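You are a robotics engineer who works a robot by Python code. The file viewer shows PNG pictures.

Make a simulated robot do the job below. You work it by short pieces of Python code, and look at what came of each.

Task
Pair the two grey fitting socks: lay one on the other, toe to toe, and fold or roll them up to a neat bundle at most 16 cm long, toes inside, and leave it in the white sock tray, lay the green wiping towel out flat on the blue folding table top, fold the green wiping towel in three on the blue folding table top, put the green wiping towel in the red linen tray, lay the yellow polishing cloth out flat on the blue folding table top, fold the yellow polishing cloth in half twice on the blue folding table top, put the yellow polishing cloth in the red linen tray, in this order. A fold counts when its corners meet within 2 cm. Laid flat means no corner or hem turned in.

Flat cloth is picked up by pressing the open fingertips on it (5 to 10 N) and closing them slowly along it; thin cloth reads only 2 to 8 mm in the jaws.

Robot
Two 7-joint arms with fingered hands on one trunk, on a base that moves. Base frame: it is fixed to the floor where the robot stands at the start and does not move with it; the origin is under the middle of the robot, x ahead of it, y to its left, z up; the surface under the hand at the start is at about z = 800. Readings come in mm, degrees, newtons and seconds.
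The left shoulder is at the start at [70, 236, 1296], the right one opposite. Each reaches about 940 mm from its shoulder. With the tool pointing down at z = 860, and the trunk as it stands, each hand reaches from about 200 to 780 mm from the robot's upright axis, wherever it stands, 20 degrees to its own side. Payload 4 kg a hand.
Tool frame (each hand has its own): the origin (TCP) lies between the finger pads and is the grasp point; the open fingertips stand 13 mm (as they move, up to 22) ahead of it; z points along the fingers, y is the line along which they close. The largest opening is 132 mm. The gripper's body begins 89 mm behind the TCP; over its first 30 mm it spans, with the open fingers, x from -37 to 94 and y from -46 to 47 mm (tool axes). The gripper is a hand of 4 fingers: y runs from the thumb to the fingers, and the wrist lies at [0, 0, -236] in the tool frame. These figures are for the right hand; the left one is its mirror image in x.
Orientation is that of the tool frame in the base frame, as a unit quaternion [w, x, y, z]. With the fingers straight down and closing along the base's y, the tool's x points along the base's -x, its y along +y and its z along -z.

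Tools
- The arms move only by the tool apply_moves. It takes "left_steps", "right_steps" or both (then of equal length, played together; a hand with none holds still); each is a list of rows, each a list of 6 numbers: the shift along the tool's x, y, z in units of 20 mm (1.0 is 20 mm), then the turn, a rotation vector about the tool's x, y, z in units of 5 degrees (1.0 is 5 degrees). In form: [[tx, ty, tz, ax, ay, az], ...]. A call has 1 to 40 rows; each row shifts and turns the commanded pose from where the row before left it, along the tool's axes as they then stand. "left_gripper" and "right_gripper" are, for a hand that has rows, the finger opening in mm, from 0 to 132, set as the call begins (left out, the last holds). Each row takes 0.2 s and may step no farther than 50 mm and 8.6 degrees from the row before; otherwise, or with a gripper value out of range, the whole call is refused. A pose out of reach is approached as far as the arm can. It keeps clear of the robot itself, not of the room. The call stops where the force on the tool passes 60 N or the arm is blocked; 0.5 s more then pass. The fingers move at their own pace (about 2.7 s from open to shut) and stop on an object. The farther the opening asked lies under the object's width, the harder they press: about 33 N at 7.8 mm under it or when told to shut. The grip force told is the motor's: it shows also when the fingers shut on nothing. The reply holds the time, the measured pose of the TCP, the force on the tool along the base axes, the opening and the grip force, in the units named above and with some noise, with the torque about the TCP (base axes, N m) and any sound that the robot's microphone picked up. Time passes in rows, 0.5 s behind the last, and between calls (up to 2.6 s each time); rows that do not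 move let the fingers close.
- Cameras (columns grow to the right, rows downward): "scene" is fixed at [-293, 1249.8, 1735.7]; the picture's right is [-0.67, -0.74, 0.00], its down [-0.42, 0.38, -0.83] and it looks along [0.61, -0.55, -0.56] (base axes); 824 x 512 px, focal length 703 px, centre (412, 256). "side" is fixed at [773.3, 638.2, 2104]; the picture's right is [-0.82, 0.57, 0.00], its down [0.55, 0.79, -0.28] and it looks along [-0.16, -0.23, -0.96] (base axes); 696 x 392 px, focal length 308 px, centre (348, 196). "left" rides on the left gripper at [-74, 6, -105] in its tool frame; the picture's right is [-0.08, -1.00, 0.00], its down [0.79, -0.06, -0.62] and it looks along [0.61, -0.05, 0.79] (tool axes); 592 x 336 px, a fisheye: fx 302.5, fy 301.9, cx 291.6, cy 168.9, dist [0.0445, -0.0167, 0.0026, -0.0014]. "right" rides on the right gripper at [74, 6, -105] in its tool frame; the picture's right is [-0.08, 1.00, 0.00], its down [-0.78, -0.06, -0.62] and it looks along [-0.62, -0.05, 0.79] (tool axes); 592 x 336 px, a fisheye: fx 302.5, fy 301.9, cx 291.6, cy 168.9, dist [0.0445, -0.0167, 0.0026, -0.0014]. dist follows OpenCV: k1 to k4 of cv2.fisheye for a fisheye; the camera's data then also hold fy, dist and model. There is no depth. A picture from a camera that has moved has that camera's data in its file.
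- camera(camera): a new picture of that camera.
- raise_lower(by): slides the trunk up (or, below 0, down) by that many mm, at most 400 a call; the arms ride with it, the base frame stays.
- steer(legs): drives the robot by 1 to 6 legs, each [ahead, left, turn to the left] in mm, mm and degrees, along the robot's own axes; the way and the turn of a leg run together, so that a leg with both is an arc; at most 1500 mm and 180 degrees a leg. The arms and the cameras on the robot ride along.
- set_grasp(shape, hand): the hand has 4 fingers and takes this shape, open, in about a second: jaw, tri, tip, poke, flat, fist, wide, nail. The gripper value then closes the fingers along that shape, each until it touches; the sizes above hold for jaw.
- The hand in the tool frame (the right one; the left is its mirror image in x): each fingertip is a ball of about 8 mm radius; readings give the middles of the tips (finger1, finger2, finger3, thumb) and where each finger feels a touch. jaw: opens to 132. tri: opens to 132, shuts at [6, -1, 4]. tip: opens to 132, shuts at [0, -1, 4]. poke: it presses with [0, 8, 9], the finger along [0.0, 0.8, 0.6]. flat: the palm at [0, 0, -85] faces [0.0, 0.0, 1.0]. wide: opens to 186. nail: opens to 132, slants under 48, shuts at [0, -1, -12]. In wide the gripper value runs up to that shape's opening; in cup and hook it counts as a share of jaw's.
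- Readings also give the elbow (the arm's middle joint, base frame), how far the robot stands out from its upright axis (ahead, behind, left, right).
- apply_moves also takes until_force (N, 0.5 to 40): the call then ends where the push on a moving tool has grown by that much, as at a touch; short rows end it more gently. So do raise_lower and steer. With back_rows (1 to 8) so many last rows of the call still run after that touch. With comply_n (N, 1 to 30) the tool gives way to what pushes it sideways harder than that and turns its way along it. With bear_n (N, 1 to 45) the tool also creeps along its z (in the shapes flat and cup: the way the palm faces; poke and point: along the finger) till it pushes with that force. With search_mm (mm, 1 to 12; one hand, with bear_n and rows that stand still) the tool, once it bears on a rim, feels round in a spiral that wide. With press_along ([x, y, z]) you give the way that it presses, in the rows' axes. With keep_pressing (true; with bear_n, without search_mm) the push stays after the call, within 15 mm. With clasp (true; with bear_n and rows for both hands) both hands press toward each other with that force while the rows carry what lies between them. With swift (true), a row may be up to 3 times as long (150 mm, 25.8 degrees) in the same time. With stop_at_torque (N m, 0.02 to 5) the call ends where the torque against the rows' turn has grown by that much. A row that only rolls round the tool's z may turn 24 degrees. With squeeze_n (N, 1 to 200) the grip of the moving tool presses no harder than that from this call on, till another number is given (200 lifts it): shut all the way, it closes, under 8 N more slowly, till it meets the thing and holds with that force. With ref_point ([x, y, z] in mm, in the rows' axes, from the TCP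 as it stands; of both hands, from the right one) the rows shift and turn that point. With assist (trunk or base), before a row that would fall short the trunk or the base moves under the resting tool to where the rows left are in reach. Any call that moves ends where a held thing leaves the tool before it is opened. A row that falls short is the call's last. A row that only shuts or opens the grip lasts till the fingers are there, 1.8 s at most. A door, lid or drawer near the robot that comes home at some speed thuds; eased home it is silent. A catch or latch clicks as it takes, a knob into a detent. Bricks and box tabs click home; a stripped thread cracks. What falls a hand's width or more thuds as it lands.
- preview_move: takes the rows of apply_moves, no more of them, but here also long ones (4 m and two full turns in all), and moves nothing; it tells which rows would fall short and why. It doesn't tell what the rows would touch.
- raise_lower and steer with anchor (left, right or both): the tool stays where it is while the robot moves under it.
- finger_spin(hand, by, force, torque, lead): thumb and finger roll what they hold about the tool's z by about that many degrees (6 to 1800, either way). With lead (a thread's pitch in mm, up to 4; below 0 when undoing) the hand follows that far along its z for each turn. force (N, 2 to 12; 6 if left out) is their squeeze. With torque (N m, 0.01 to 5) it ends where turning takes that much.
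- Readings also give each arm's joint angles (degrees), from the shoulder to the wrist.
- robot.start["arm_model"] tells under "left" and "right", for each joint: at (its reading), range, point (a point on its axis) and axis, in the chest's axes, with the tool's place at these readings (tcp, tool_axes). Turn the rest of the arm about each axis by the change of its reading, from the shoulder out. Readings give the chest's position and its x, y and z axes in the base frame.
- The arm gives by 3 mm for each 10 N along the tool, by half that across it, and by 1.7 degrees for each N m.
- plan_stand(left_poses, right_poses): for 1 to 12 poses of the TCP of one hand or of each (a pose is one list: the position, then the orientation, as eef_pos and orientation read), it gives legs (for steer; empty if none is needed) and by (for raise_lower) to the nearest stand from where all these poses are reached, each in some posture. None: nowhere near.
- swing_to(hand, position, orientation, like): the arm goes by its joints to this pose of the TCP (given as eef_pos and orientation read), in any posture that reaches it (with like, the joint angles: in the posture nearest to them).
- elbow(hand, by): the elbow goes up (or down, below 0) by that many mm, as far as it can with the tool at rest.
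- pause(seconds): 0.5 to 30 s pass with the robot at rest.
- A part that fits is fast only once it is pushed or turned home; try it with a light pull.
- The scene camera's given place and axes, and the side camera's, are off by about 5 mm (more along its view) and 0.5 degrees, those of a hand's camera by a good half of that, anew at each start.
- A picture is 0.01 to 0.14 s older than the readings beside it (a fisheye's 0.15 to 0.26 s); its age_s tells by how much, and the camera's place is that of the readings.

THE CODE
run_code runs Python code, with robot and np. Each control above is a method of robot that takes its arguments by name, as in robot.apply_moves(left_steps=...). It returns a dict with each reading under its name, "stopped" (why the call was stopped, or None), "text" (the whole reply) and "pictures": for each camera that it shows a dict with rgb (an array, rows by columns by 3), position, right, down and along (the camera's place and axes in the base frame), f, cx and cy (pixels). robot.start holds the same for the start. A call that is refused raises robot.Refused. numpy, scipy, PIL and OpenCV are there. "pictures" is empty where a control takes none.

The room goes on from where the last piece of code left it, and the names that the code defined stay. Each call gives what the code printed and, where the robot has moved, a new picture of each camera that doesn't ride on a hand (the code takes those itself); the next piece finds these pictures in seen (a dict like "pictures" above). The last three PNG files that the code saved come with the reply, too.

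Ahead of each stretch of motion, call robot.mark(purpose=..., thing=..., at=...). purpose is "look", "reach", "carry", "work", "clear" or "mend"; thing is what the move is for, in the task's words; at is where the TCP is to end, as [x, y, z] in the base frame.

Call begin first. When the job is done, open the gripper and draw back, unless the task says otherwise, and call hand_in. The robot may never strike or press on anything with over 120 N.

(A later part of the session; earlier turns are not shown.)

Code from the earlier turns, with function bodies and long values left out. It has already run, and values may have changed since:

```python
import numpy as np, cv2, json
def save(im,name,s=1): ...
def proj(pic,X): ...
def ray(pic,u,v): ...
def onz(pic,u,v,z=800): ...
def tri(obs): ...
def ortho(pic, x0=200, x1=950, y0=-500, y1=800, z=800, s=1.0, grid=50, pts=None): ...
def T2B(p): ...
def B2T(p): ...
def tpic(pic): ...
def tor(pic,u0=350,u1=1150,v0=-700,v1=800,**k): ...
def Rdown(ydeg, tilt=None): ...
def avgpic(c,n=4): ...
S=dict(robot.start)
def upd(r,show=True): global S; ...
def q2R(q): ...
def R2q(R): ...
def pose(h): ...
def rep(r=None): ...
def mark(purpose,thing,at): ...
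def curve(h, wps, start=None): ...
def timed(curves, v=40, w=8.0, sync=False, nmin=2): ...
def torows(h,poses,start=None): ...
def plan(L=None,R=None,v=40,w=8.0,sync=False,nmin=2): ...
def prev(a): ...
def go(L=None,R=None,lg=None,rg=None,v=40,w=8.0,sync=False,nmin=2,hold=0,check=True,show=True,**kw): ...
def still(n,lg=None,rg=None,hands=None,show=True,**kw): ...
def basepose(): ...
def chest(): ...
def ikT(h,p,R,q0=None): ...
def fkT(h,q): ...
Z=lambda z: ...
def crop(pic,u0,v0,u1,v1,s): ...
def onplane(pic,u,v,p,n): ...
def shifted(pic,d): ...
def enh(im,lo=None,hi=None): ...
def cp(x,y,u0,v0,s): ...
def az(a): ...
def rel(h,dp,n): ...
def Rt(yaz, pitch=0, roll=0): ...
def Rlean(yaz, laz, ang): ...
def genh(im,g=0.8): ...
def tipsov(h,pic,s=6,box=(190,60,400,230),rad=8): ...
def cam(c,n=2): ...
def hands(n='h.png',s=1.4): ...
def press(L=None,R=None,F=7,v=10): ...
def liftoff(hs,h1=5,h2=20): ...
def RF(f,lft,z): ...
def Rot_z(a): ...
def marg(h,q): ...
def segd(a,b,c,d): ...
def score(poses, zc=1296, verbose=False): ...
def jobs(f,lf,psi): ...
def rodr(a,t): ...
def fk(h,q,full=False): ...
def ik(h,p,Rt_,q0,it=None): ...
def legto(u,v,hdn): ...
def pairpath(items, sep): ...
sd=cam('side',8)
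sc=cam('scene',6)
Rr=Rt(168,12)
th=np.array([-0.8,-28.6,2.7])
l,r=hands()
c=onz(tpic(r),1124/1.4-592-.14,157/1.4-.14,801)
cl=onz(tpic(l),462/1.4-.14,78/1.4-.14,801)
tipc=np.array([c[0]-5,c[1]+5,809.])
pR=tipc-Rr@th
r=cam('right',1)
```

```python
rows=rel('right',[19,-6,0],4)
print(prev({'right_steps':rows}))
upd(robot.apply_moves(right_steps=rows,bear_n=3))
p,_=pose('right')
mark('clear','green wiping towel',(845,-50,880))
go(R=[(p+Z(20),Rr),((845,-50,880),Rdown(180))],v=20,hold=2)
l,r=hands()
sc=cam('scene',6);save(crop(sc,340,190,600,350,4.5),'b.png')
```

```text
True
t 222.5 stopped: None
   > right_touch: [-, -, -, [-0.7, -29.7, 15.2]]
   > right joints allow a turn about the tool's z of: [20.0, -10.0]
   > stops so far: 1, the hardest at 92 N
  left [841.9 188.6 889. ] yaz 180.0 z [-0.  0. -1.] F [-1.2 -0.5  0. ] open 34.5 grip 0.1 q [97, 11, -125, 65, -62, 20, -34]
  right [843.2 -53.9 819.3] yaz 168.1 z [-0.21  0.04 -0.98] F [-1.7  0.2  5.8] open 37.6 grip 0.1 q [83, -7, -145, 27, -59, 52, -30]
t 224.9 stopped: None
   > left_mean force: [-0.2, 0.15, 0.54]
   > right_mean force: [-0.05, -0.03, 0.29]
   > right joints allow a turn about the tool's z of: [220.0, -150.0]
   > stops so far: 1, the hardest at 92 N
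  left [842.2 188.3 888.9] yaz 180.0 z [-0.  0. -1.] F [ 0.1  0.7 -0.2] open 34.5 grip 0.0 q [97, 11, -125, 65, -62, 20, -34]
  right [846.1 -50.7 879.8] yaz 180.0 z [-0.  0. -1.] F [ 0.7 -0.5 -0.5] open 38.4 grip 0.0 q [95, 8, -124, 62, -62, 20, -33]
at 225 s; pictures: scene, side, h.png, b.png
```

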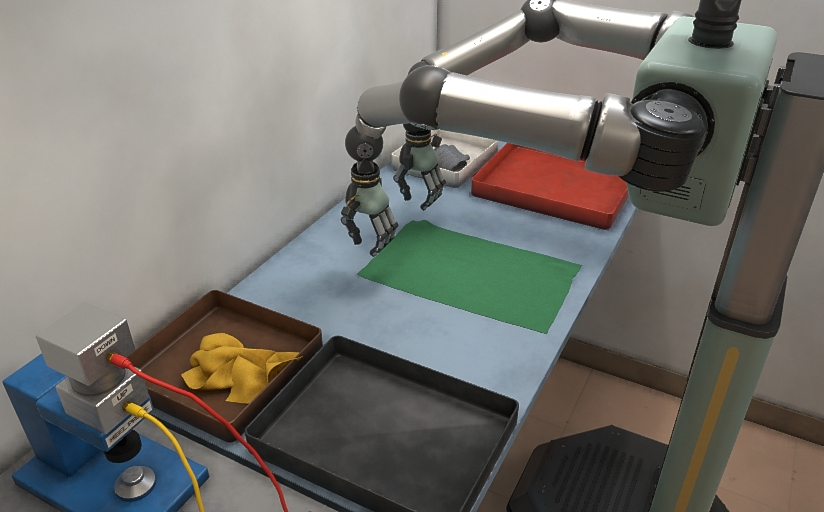

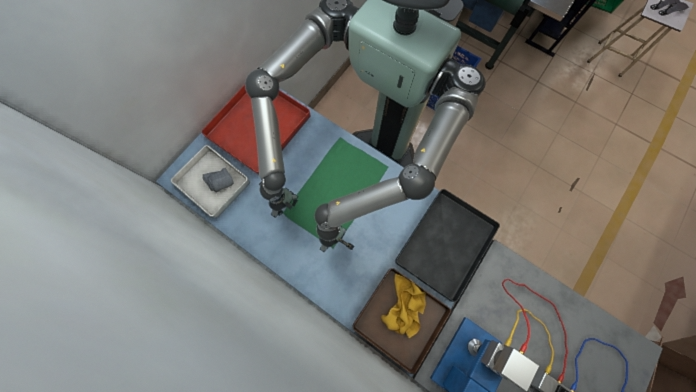

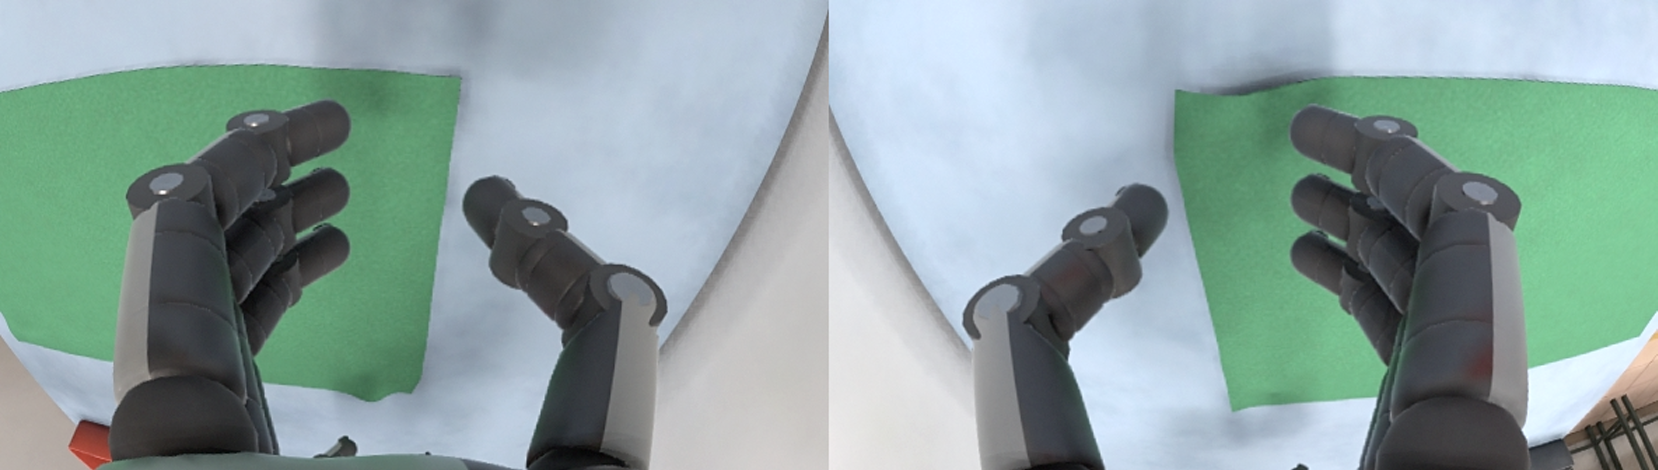

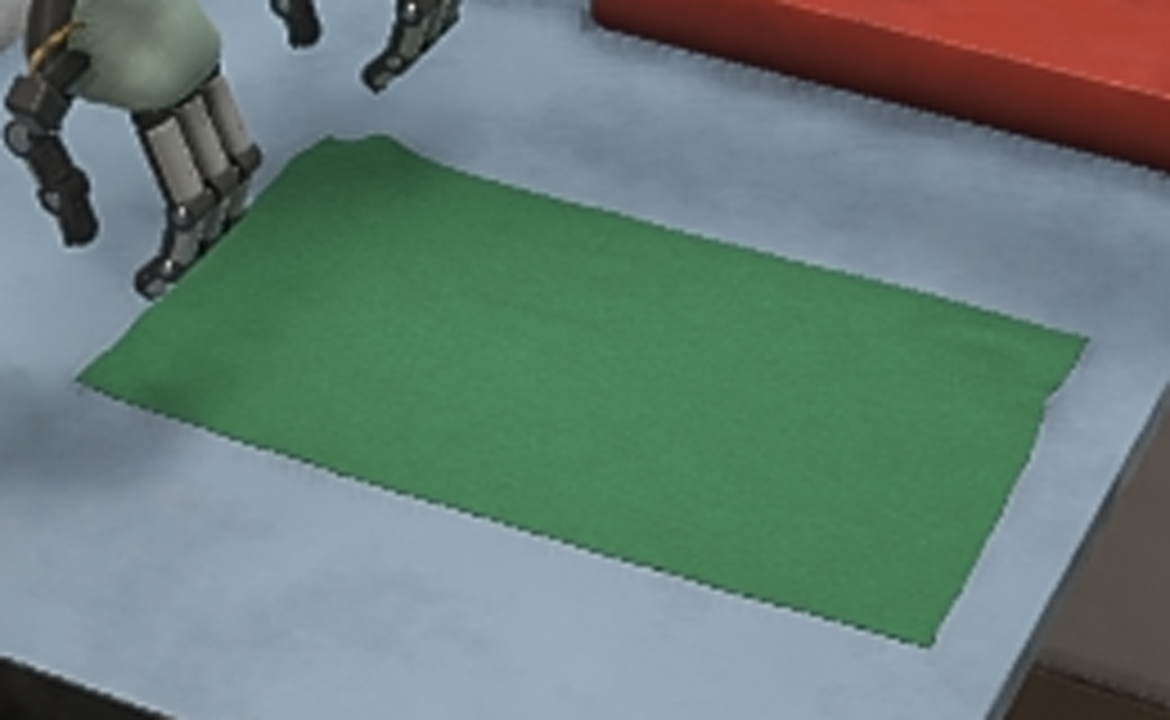

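```python
def hp(h,x,y,z=801):
    pic=l if h=='l' else r
    return onz(tpic(pic),x/1.4-(592 if h=='r' else 0)-.14,y/1.4-.14,z)
print('FR',hp('r',1174,89),'edge',hp('r',1175,125,803),hp('r',1176,160,805),hp('r',1205,280),'FL from r',hp('r',1233,411))
print('FL',hp('l',461,77),'edge',hp('l',456,110),hp('l',440,230),'FR from l',hp('l',412,393))
sd=cam('side',8);save(genh(tor(sd,350,950,-150,300,s=1.7),0.8),'a.png')
```

```text
FR [871.40527776 -65.46967689 801.        ] edge [873.19928052 -48.54845335 803.        ] [875.15293716 -31.17508565 805.        ] [871.82694085  52.8251948  801.        ] FL from r [868.96488379 216.11376676 801.        ]
FL [869.9097065  205.29192929 801.        ] edge [869.75180677 188.38374049 801.        ] [870.82460039 115.15720373 801.        ] FR from l [870.03711727 -62.17353274 801.        ]
at 225 s; pictures: a.png
```

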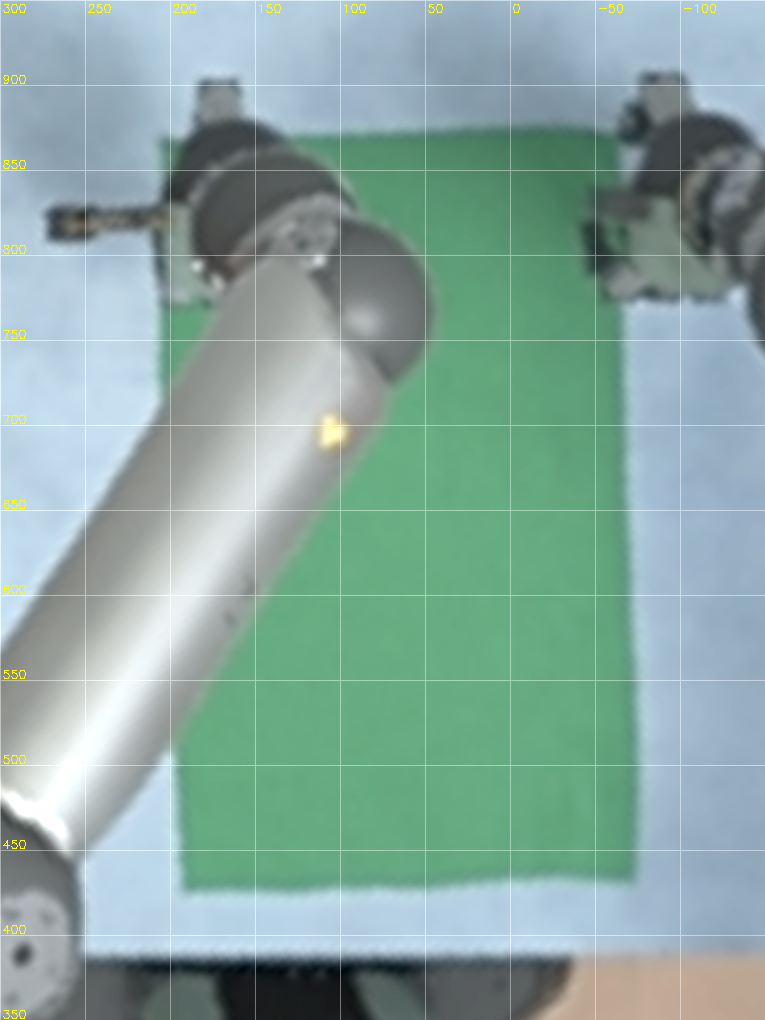

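```python
mark('reach','green wiping towel',(836,187,816))
go(L=[(836,187,828)],R=[(839,-47,828)],rg=35,v=18,show=False)
press(L=(836,187,819),R=(839,-47,819),F=6)
l,r=hands()
print(S['left_fingertips'],S['right_fingertips'])
```

```text
t 228.7 stopped: None
   > left_mean force: [-0.19, 0.03, 2.73]
   > right_mean force: [-0.02, 0.16, 2.22]
   > left joints allow a turn about the tool's z of: [150.0, -230.0]
   > right joints allow a turn about the tool's z of: [240.0, -150.0]
   > stops so far: 1, the hardest at 92 N
  left [836.1 186.7 815.5] yaz 180.2 z [ 0.  0. -1.] F [-0.  -0.6  5.7] open 35.0 grip 0.0 q [89, 9, -126, 59, -57, 16, -35]
  right [839.1 -45.9 814.6] yaz 179.8 z [-0.  0. -1.] F [-0.3 -0.1  5.3] open 35.5 grip 0.1 q [88, 6, -126, 55, -58, 18, -34]
left torque in tool axes [ 0.04 -0.03 -0.  ]
right torque in tool axes [-0.16  0.04  0.  ]
[[-23.2, 25.9, 5.3], [0.0, 25.7, 5.2], [23.0, 26.2, 4.9], [-0.4, -27.8, 3.6]] [[22.4, 26.8, 5.4], [-0.7, 25.6, 5.3], [-22.2, 25.8, 5.0], [-0.5, -26.3, 3.0]]
at 229 s; pictures: scene, side, h.png
```

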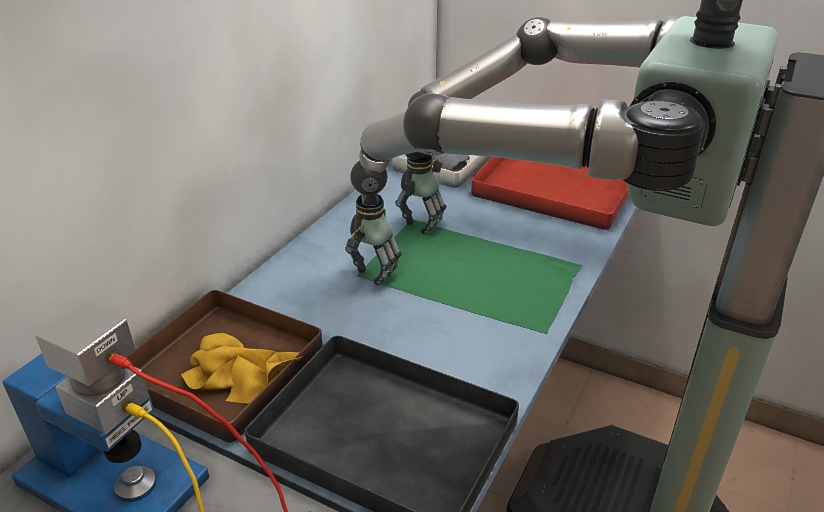

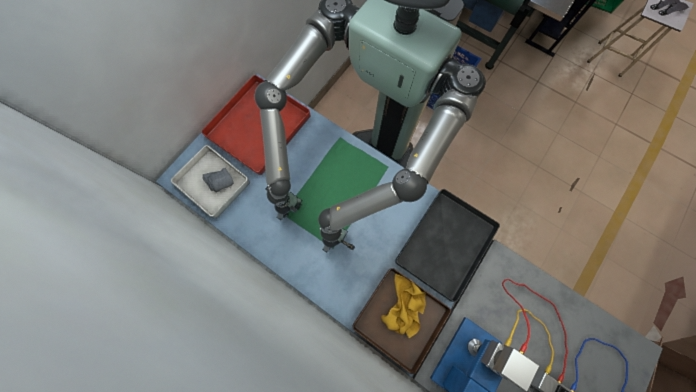

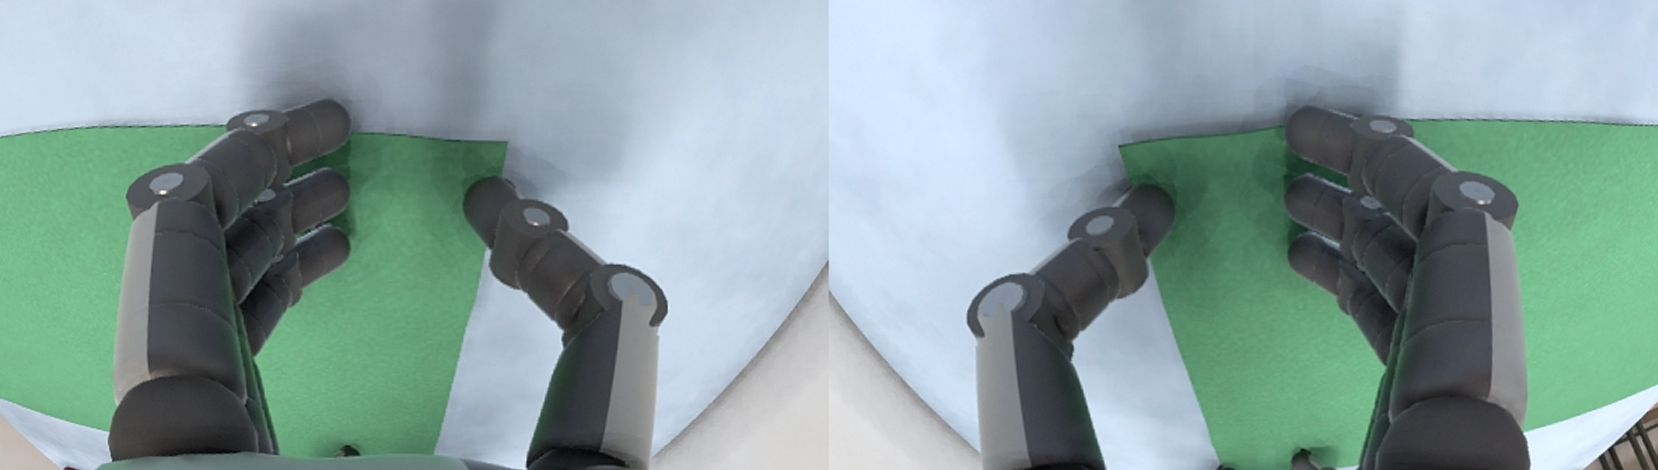

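```python
mark('work','green wiping towel',(836,187,816))
still(10,lg=0,rg=0,bear_n=6,squeeze_n=7)
l,r=hands()
```

```text
t 231.4 stopped: None
   > left_mean force: [0.22, -0.16, 6.32]
   > right_mean force: [-0.66, -0.11, 6.2]
   > left joints allow a turn about the tool's z of: [150.0, -230.0]
   > right joints allow a turn about the tool's z of: [240.0, -150.0]
   > stops so far: 1, the hardest at 92 N
  left [837.1 186.3 815.6] yaz 180.2 z [ 0.  0. -1.] F [-1.5 -0.1  5.7] open 0.0 grip 6.7 q [89, 9, -126, 59, -57, 17, -35]
  right [840.1 -46.3 815.2] yaz 179.8 z [-0. -0. -1.] F [-0.1  0.4  3.5] open 0.0 grip 7.4 q [88, 6, -126, 56, -58, 18, -34]
at 232 s; pictures: scene, side, h.png
```

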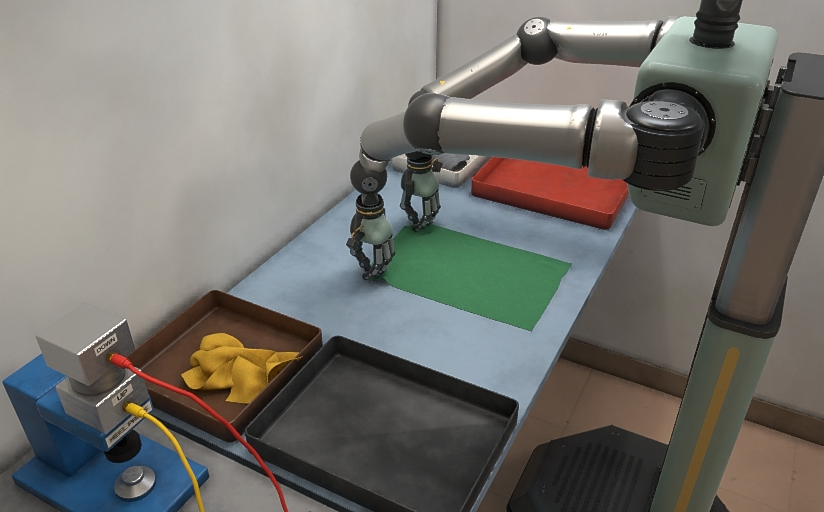

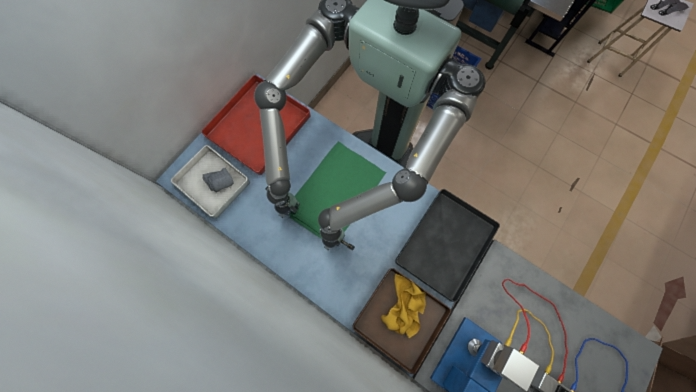

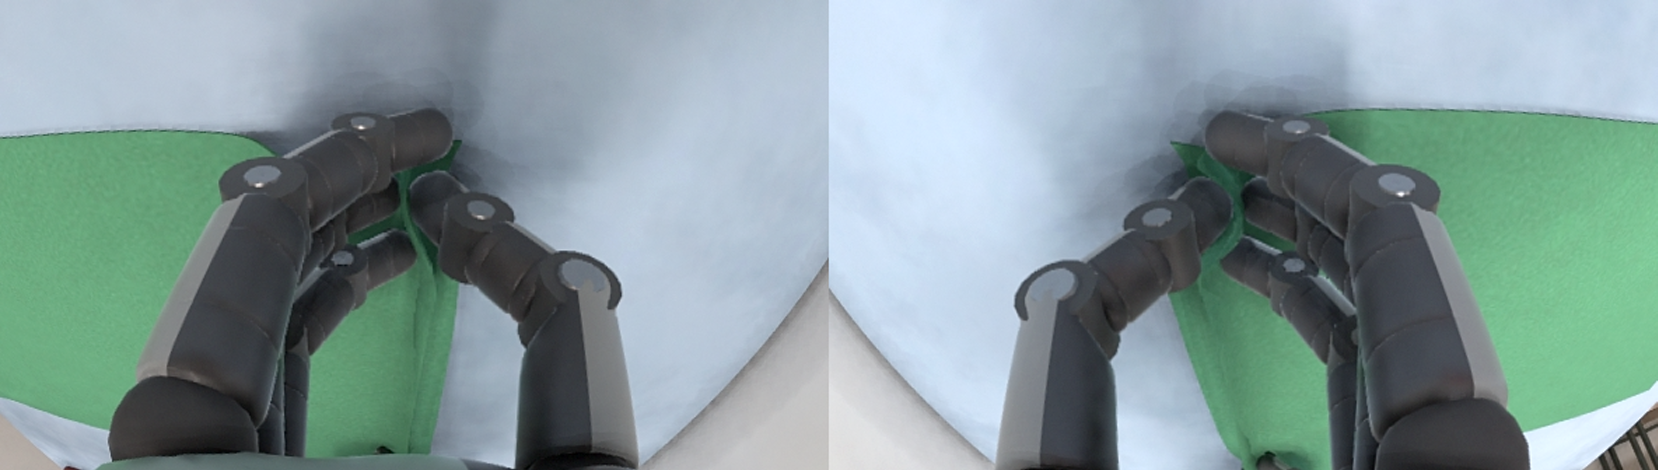

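```python
sd=cam('side',8);save(genh(tor(sd,350,950,-150,300,s=1.7),0.8),'a.png')
still(2,lg=0,rg=0,squeeze_n=10,show=False)
liftoff(['left','right'])
l,r=hands()
```

```text
t 234.7 stopped: None
   > left joints allow a turn about the tool's z of: [150.0, -230.0]
   > right joints allow a turn about the tool's z of: [230.0, -150.0]
   > stops so far: 1, the hardest at 92 N
  left [835.6 186.9 837. ] yaz 180.1 z [-0.  0. -1.] F [-0.7 -0.6 -0.4] open 0.0 grip 9.5 q [92, 10, -125, 62, -59, 17, -34]
  right [839.3 -45.9 836.2] yaz 180.0 z [-0. -0. -1.] F [-0.7  1.1  0.9] open 0.0 grip 10.3 q [91, 7, -124, 59, -60, 17, -33]
at 235 s; pictures: scene, side, a.png, h.png
```

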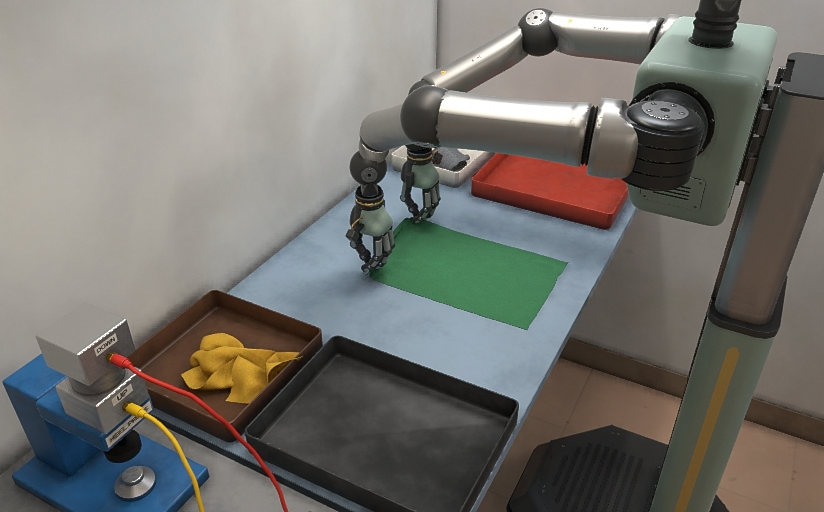

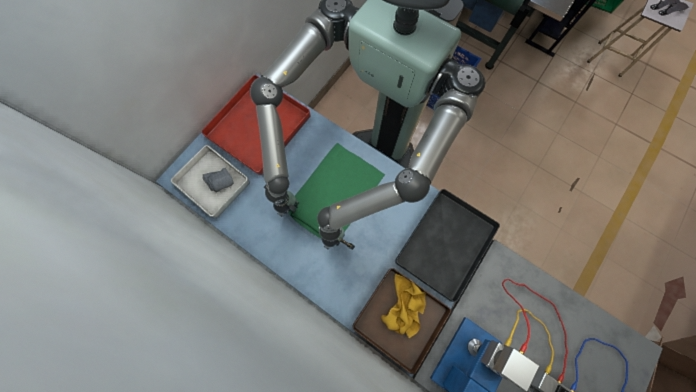

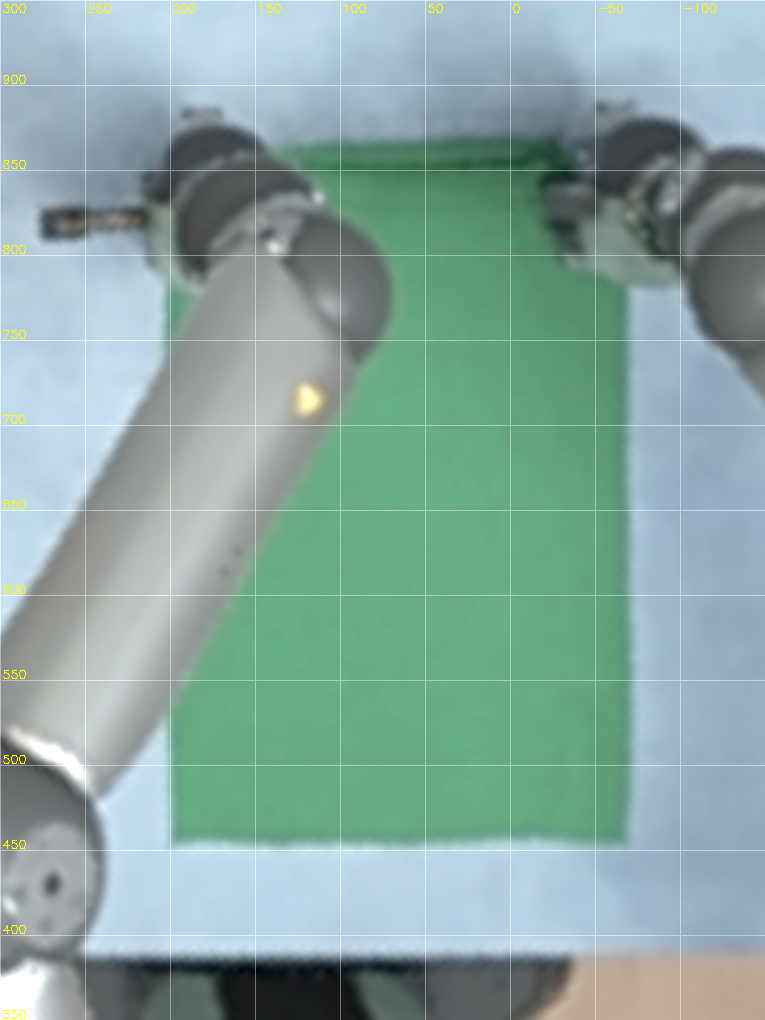

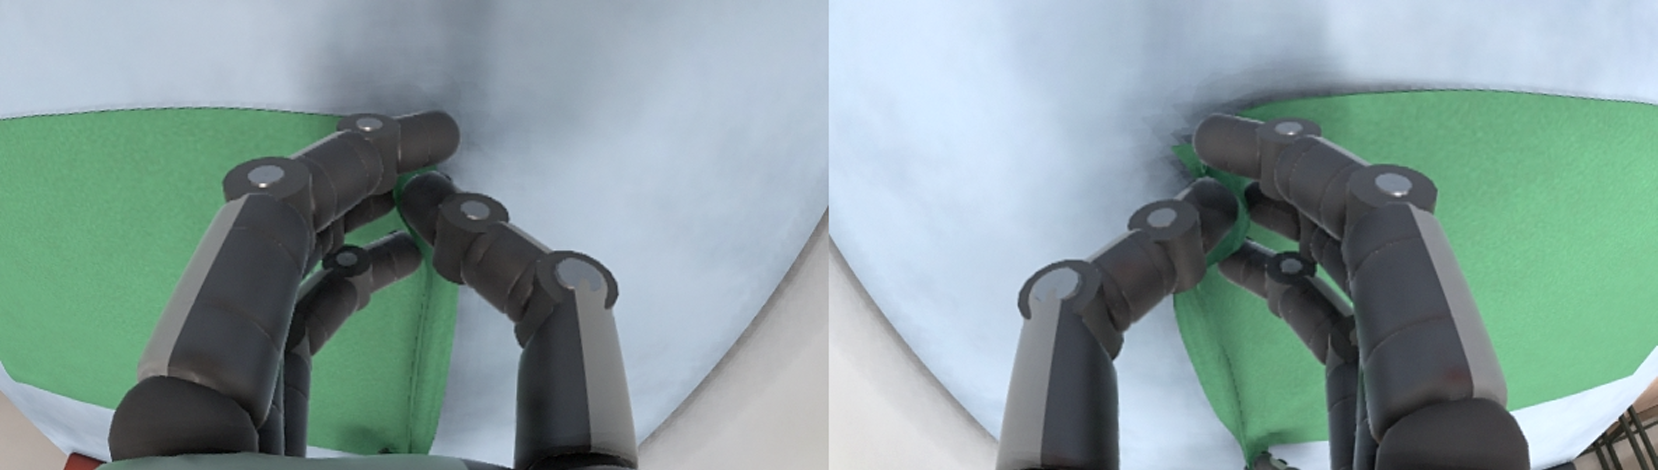

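```python
def arc(v0,v1,pts,yaz=180,laz=0):
    return [((u,v0+(v1-v0)*(i+1)/len(pts),z),Rlean(yaz,laz,a)) for i,(u,z,a) in enumerate(pts)]
pts=[(815,868,8),(770,892,20),(718,880,32),(680,852,40)]
mark('work','green wiping towel',(668,184,842))
go(L=arc(187,185,pts),R=arc(-46,-49,pts),v=14,w=4,sync=True)
l,r=hands()
sd=cam('side',8);save(genh(tor(sd,350,950,-150,300,s=1.7),0.8),'a.png')
sc=cam('scene',6);save(crop(sc,340,190,600,350,4.5),'b.png')
```

```text
t 238.8 stopped: None
   > left joints allow a turn about the tool's z of: [190.0, -360.0]
   > right joints allow a turn about the tool's z of: [350.0, -200.0]
   > stops so far: 1, the hardest at 92 N
  left [679.9 185.7 854.9] yaz 179.8 z [ 0.64 -0.01 -0.77] F [ 0.1 -1.7 -0.4] open 0.0 grip 9.5 q [88, 25, -128, 125, -62, -62, 6]
  right [678.8 -48.9 852.6] yaz 179.9 z [ 0.65  0.   -0.76] F [ 0.3  2.  -0.5] open 0.0 grip 10.3 q [90, 14, -130, 123, -69, -59, 22]
at 243 s; pictures: scene, side, h.png, a.png, b.png
```

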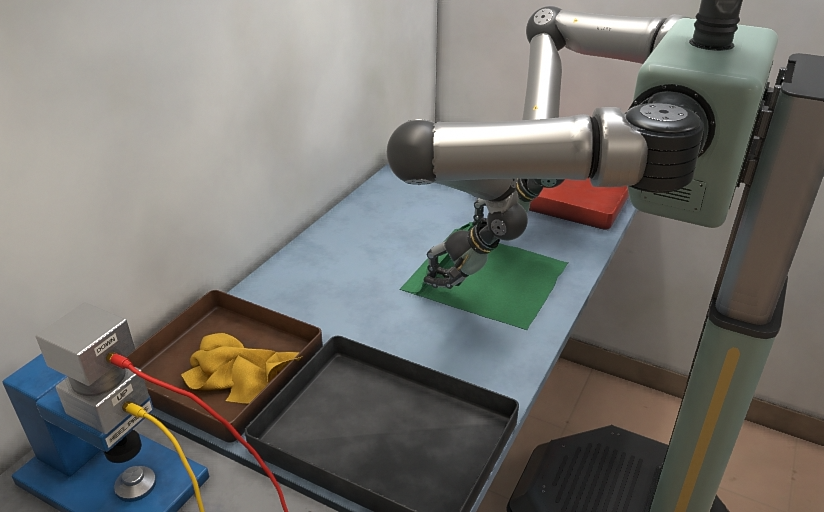

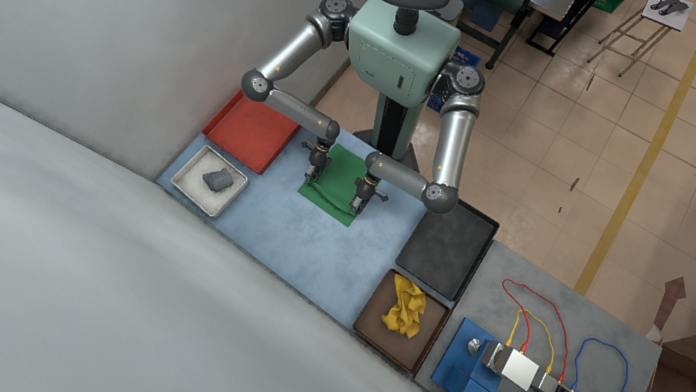

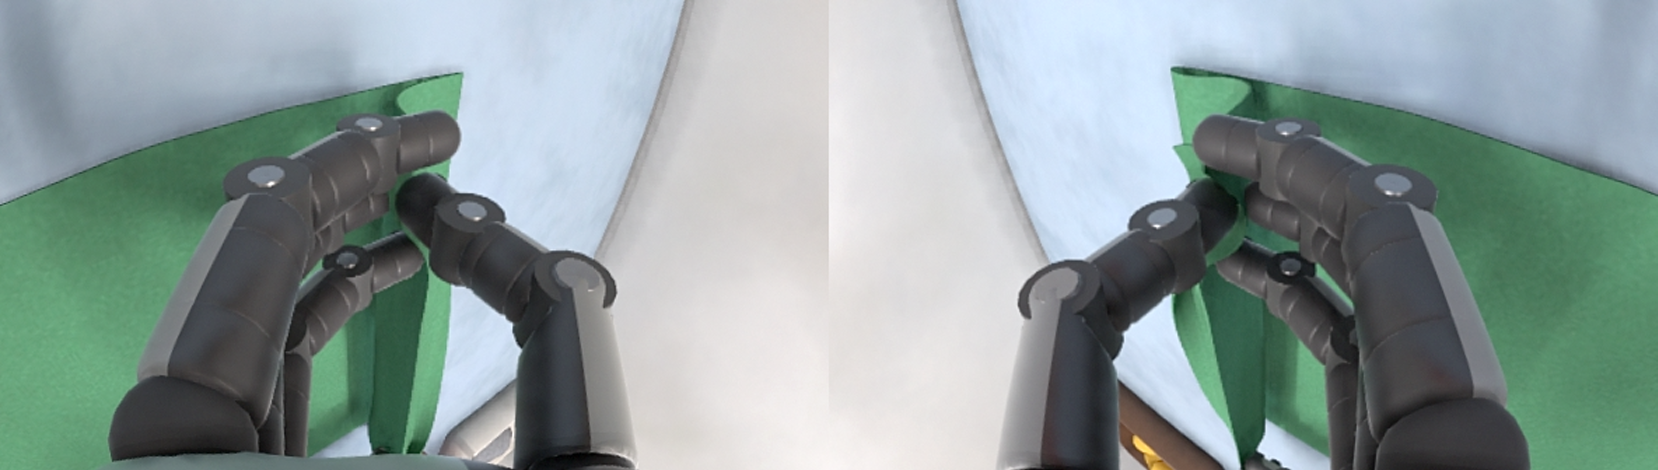

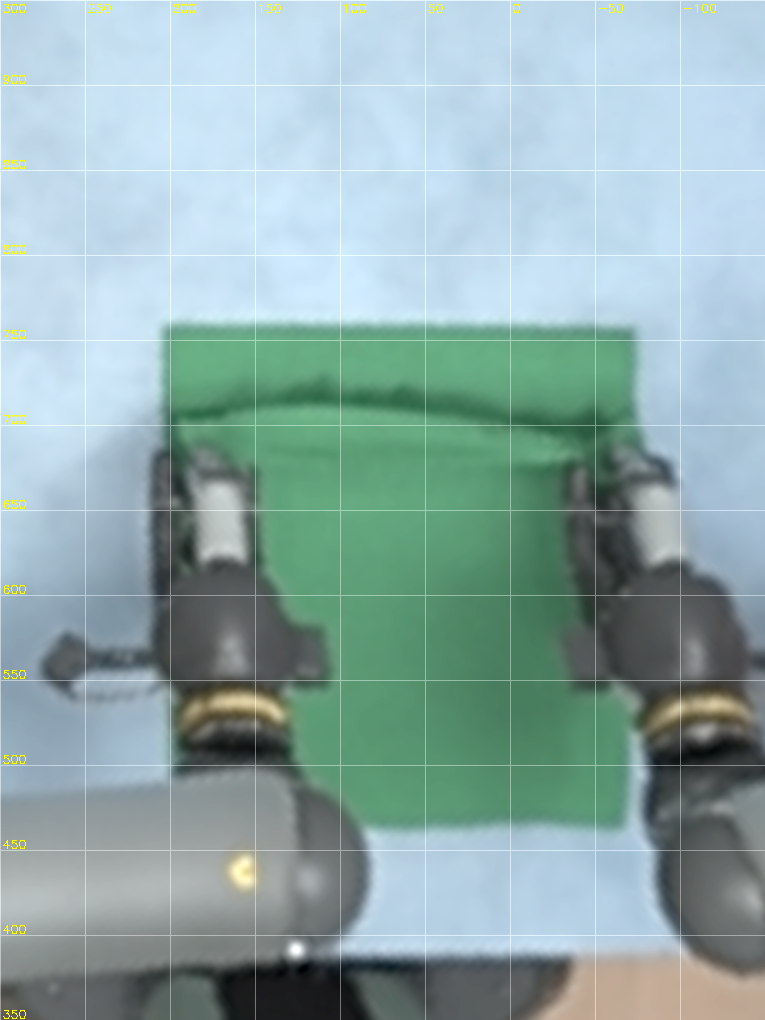

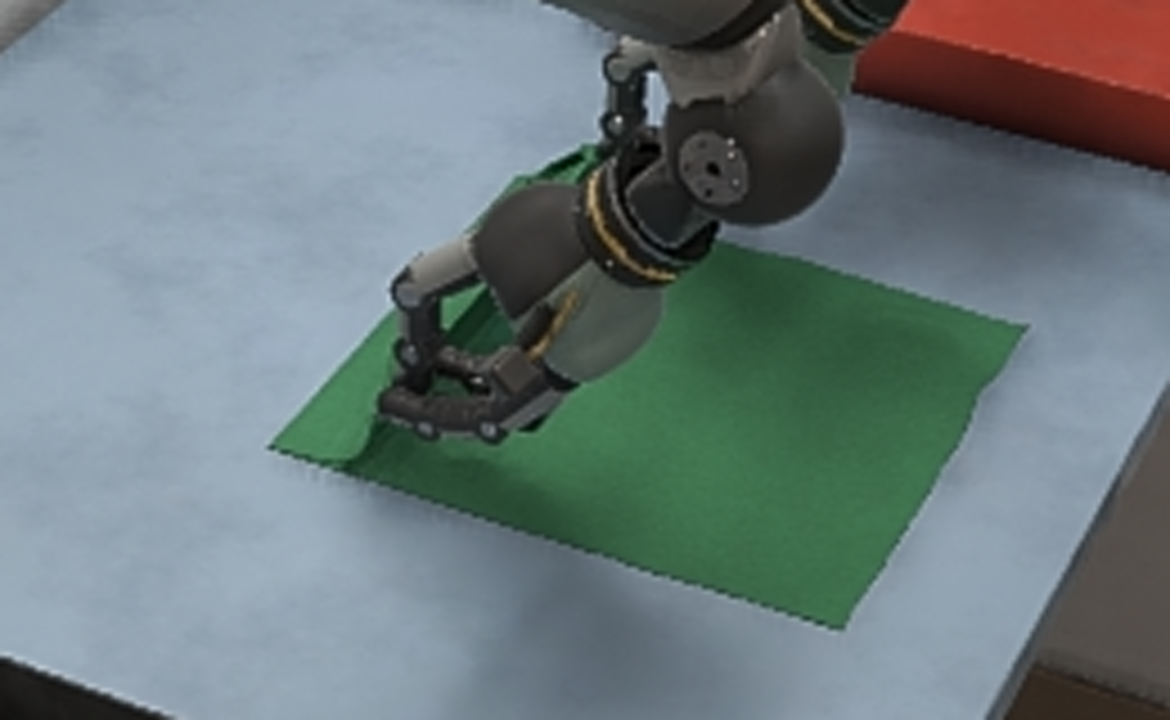

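```python
pts=[(670,844,48),(662,838,52)]
go(L=arc(185,184,pts),R=arc(-49,-49,pts),v=7,w=3,sync=True,until_force=6)
l,r=hands()
sd=cam('side',8);save(genh(tor(sd,430,830,-150,300,s=2.2),0.8),'a.png')
sc=cam('scene',6);save(crop(sc,370,200,580,340,5.5),'b.png')
```

```text
right hand would fall short: row 5 (row 5: joint 3, 5 at its end (1 is at the shoulder); short by 4.0 mm and 1.0 degrees; another posture of the arm reaches the last pose; with assist the robot looks for a place from which the rows are in reach)
left fingertips at the last pose, as now bent (base frame): [[557.0, 423.0, 839.0], [558.0, 399.0, 823.0], [570.0, 379.0, 833.0], [565.0, 401.0, 839.0]]
right fingertips at the last pose, as now bent (base frame): [[650.0, 160.0, 837.0], [637.0, 180.0, 826.0], [635.0, 203.0, 835.0], [647.0, 183.0, 842.0]]
Traceback (most recent call last):
  File "code90", line 3, in <module>
    go(L=arc(185,184,pts),R=arc(-49,-49,pts),v=7,w=3,sync=True,until_force=6)
    ~~^^^^^^^^^^^^^^^^^^^^^^^^^^^^^^^^^^^^^^^^^^^^^^^^^^^^^^^^^^^^^^^^^^^^^^^
  File "code7", line 76, in go
    if check and not prev(a): raise RuntimeError('out of reach')
                              ^^^^^^^^^^^^^^^^^^^^^^^^^^^^^^^^^^
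RuntimeError: out of reach
at 243 s; pictures: scene, side
```

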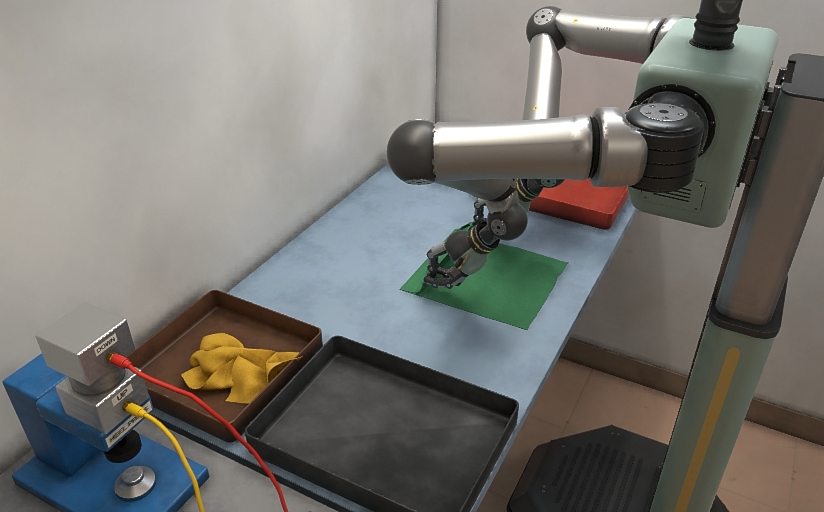

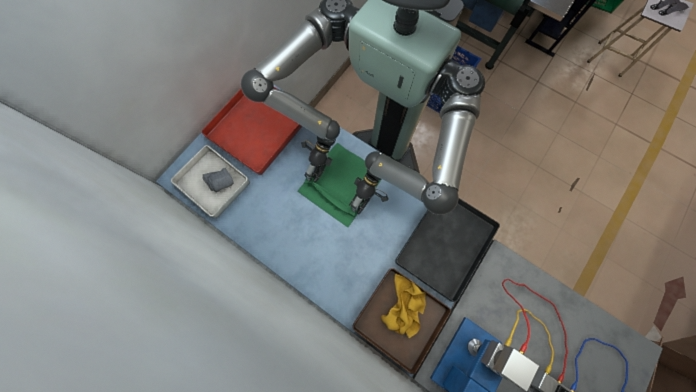

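```python
pts=[(670,843,44),(662,835,46)]
go(L=arc(185,184,pts),R=arc(-49,-49,pts),v=7,w=3,sync=True,until_force=6)
l,r=hands()
sd=cam('side',8);save(genh(tor(sd,430,830,-150,300,s=2.2),0.8),'a.png')
sc=cam('scene',6);save(crop(sc,370,200,580,340,5.5),'b.png')
```

```text
t 244.7 stopped: None
   > left joints allow a turn about the tool's z of: [220.0, -360.0]
   > right joints allow a turn about the tool's z of: [130.0, -220.0]
   > stops so far: 1, the hardest at 92 N
  left [661.7 184.4 832.4] yaz 179.9 z [ 0.72  0.01 -0.69] F [-0.5 -1.7 -0.3] open 0.0 grip 10.1 q [75, 24, -123, 122, -75, -78, 15]
  right [662.2 -49.3 836.5] yaz 180.2 z [ 0.72 -0.   -0.7 ] F [1.1 1.8 0.4] open 0.0 grip 10.1 q [84, 4, -136, 120, -86, -66, 46]
at 245 s; pictures: scene, side, h.png, a.png, b.png
```

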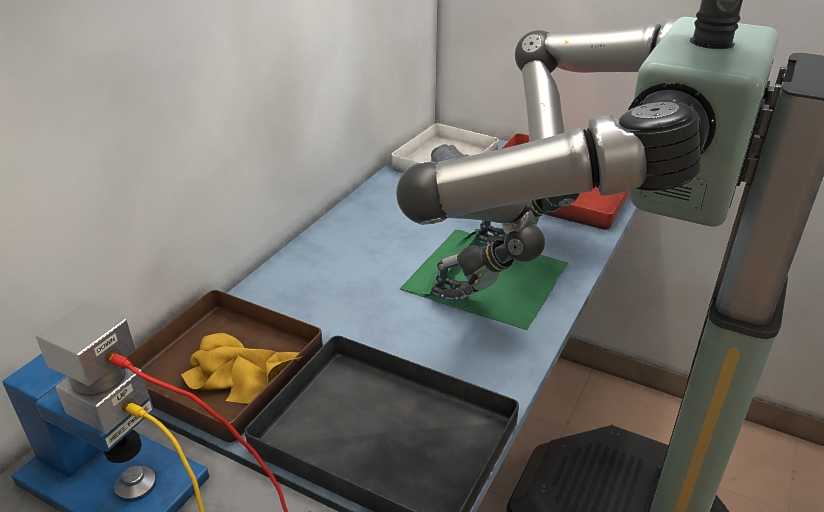

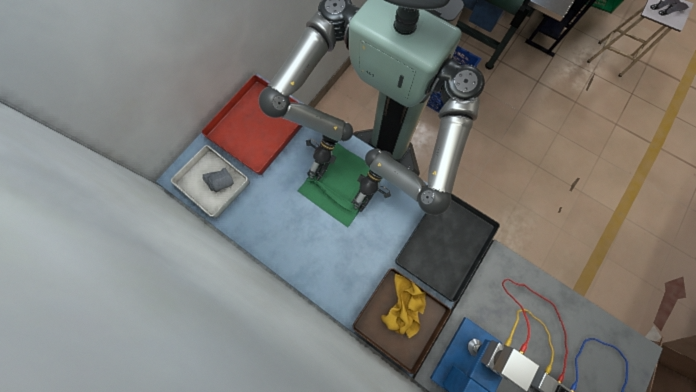

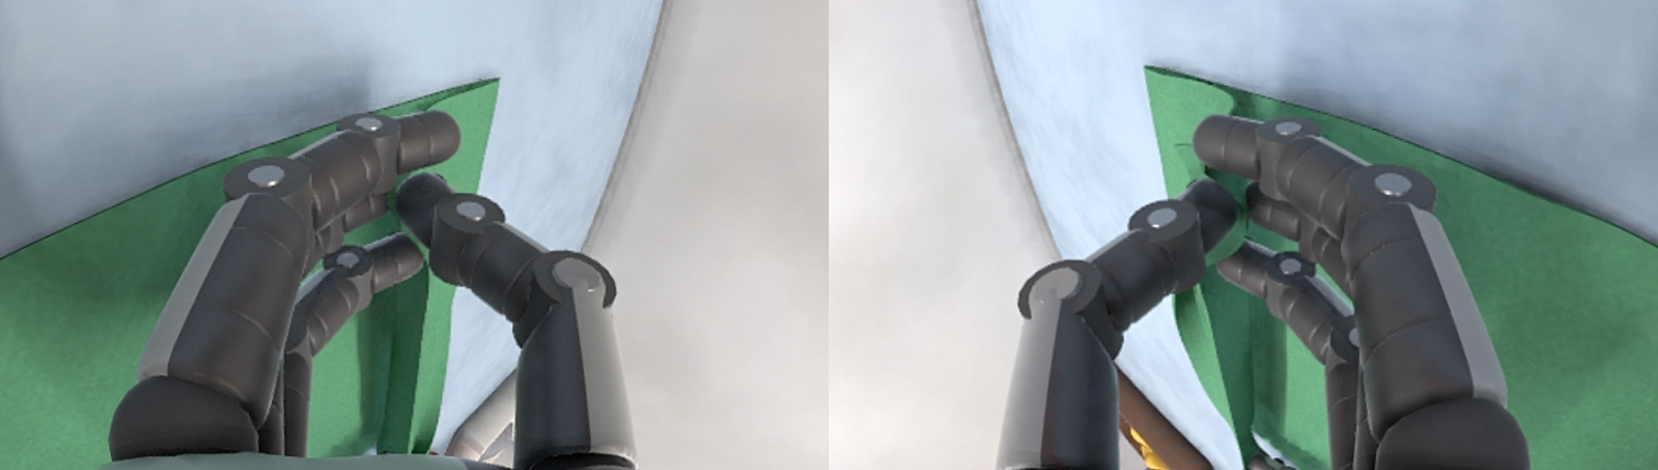

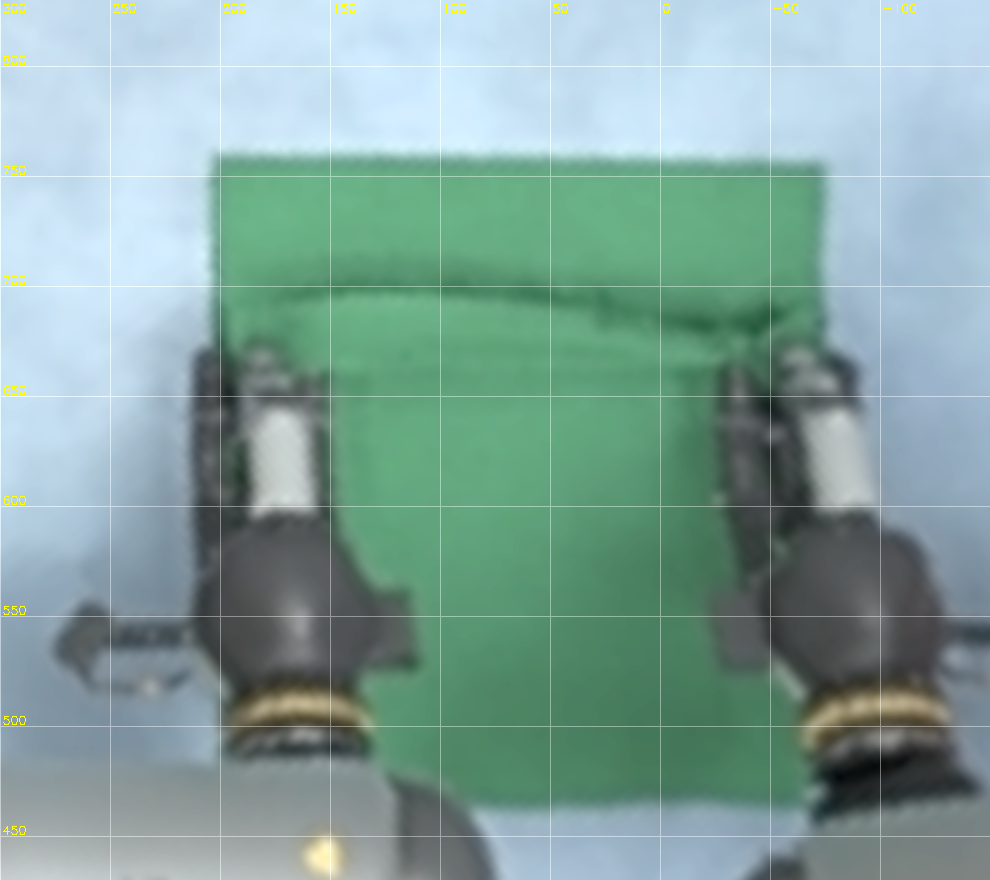

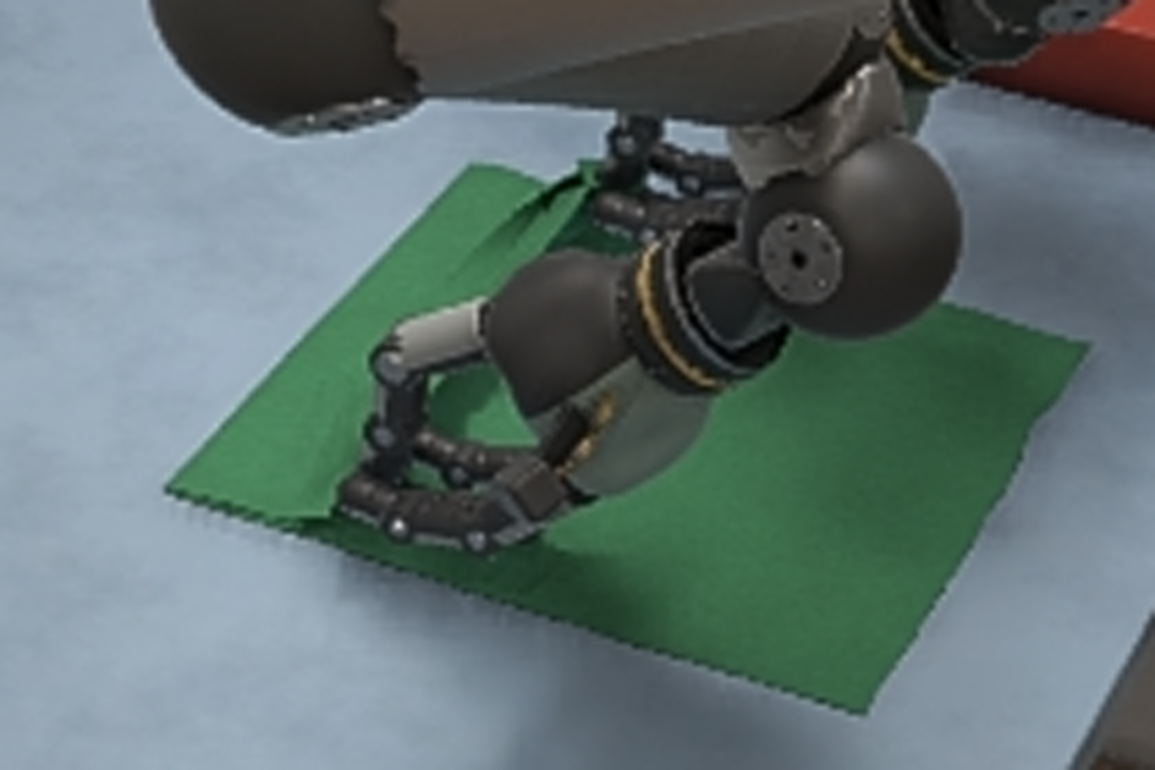

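```python
pts=[(655,834,44)]
go(L=arc(184,183,pts),R=arc(-49,-48,pts),v=4,w=3,sync=True,until_force=6,show=False)
mark('clear','green wiping towel',(640,184,900))
still(6,lg=26,rg=26)
l,r=hands()
sd=cam('side',8);save(genh(tor(sd,430,830,-150,300,s=2.2),0.8),'a.png')
sc=cam('scene',6);save(crop(sc,370,200,580,340,5.5),'b.png')
```

```text
t 248.6 stopped: None
   > left_mean force: [0.02, -0.06, -0.08]
   > right_mean force: [0.0, 0.08, -0.01]
   > left joints allow a turn about the tool's z of: [210.0, -360.0]
   > right joints allow a turn about the tool's z of: [140.0, -220.0]
   > stops so far: 1, the hardest at 92 N
  left [655.5 181.7 835.1] yaz 180.3 z [ 0.7  -0.   -0.72] F [ 0.8  0.5 -0.1] open 26.3 grip 0.0 q [72, 28, -117, 123, -74, -77, 9]
  right [656.9 -47.8 832.8] yaz 180.1 z [ 0.7   0.   -0.71] F [ 0.3 -0.2  0.6] open 26.0 grip 0.1 q [86, 2, -138, 120, -81, -65, 46]
at 249 s; pictures: scene, side, h.png, a.png, b.png
```

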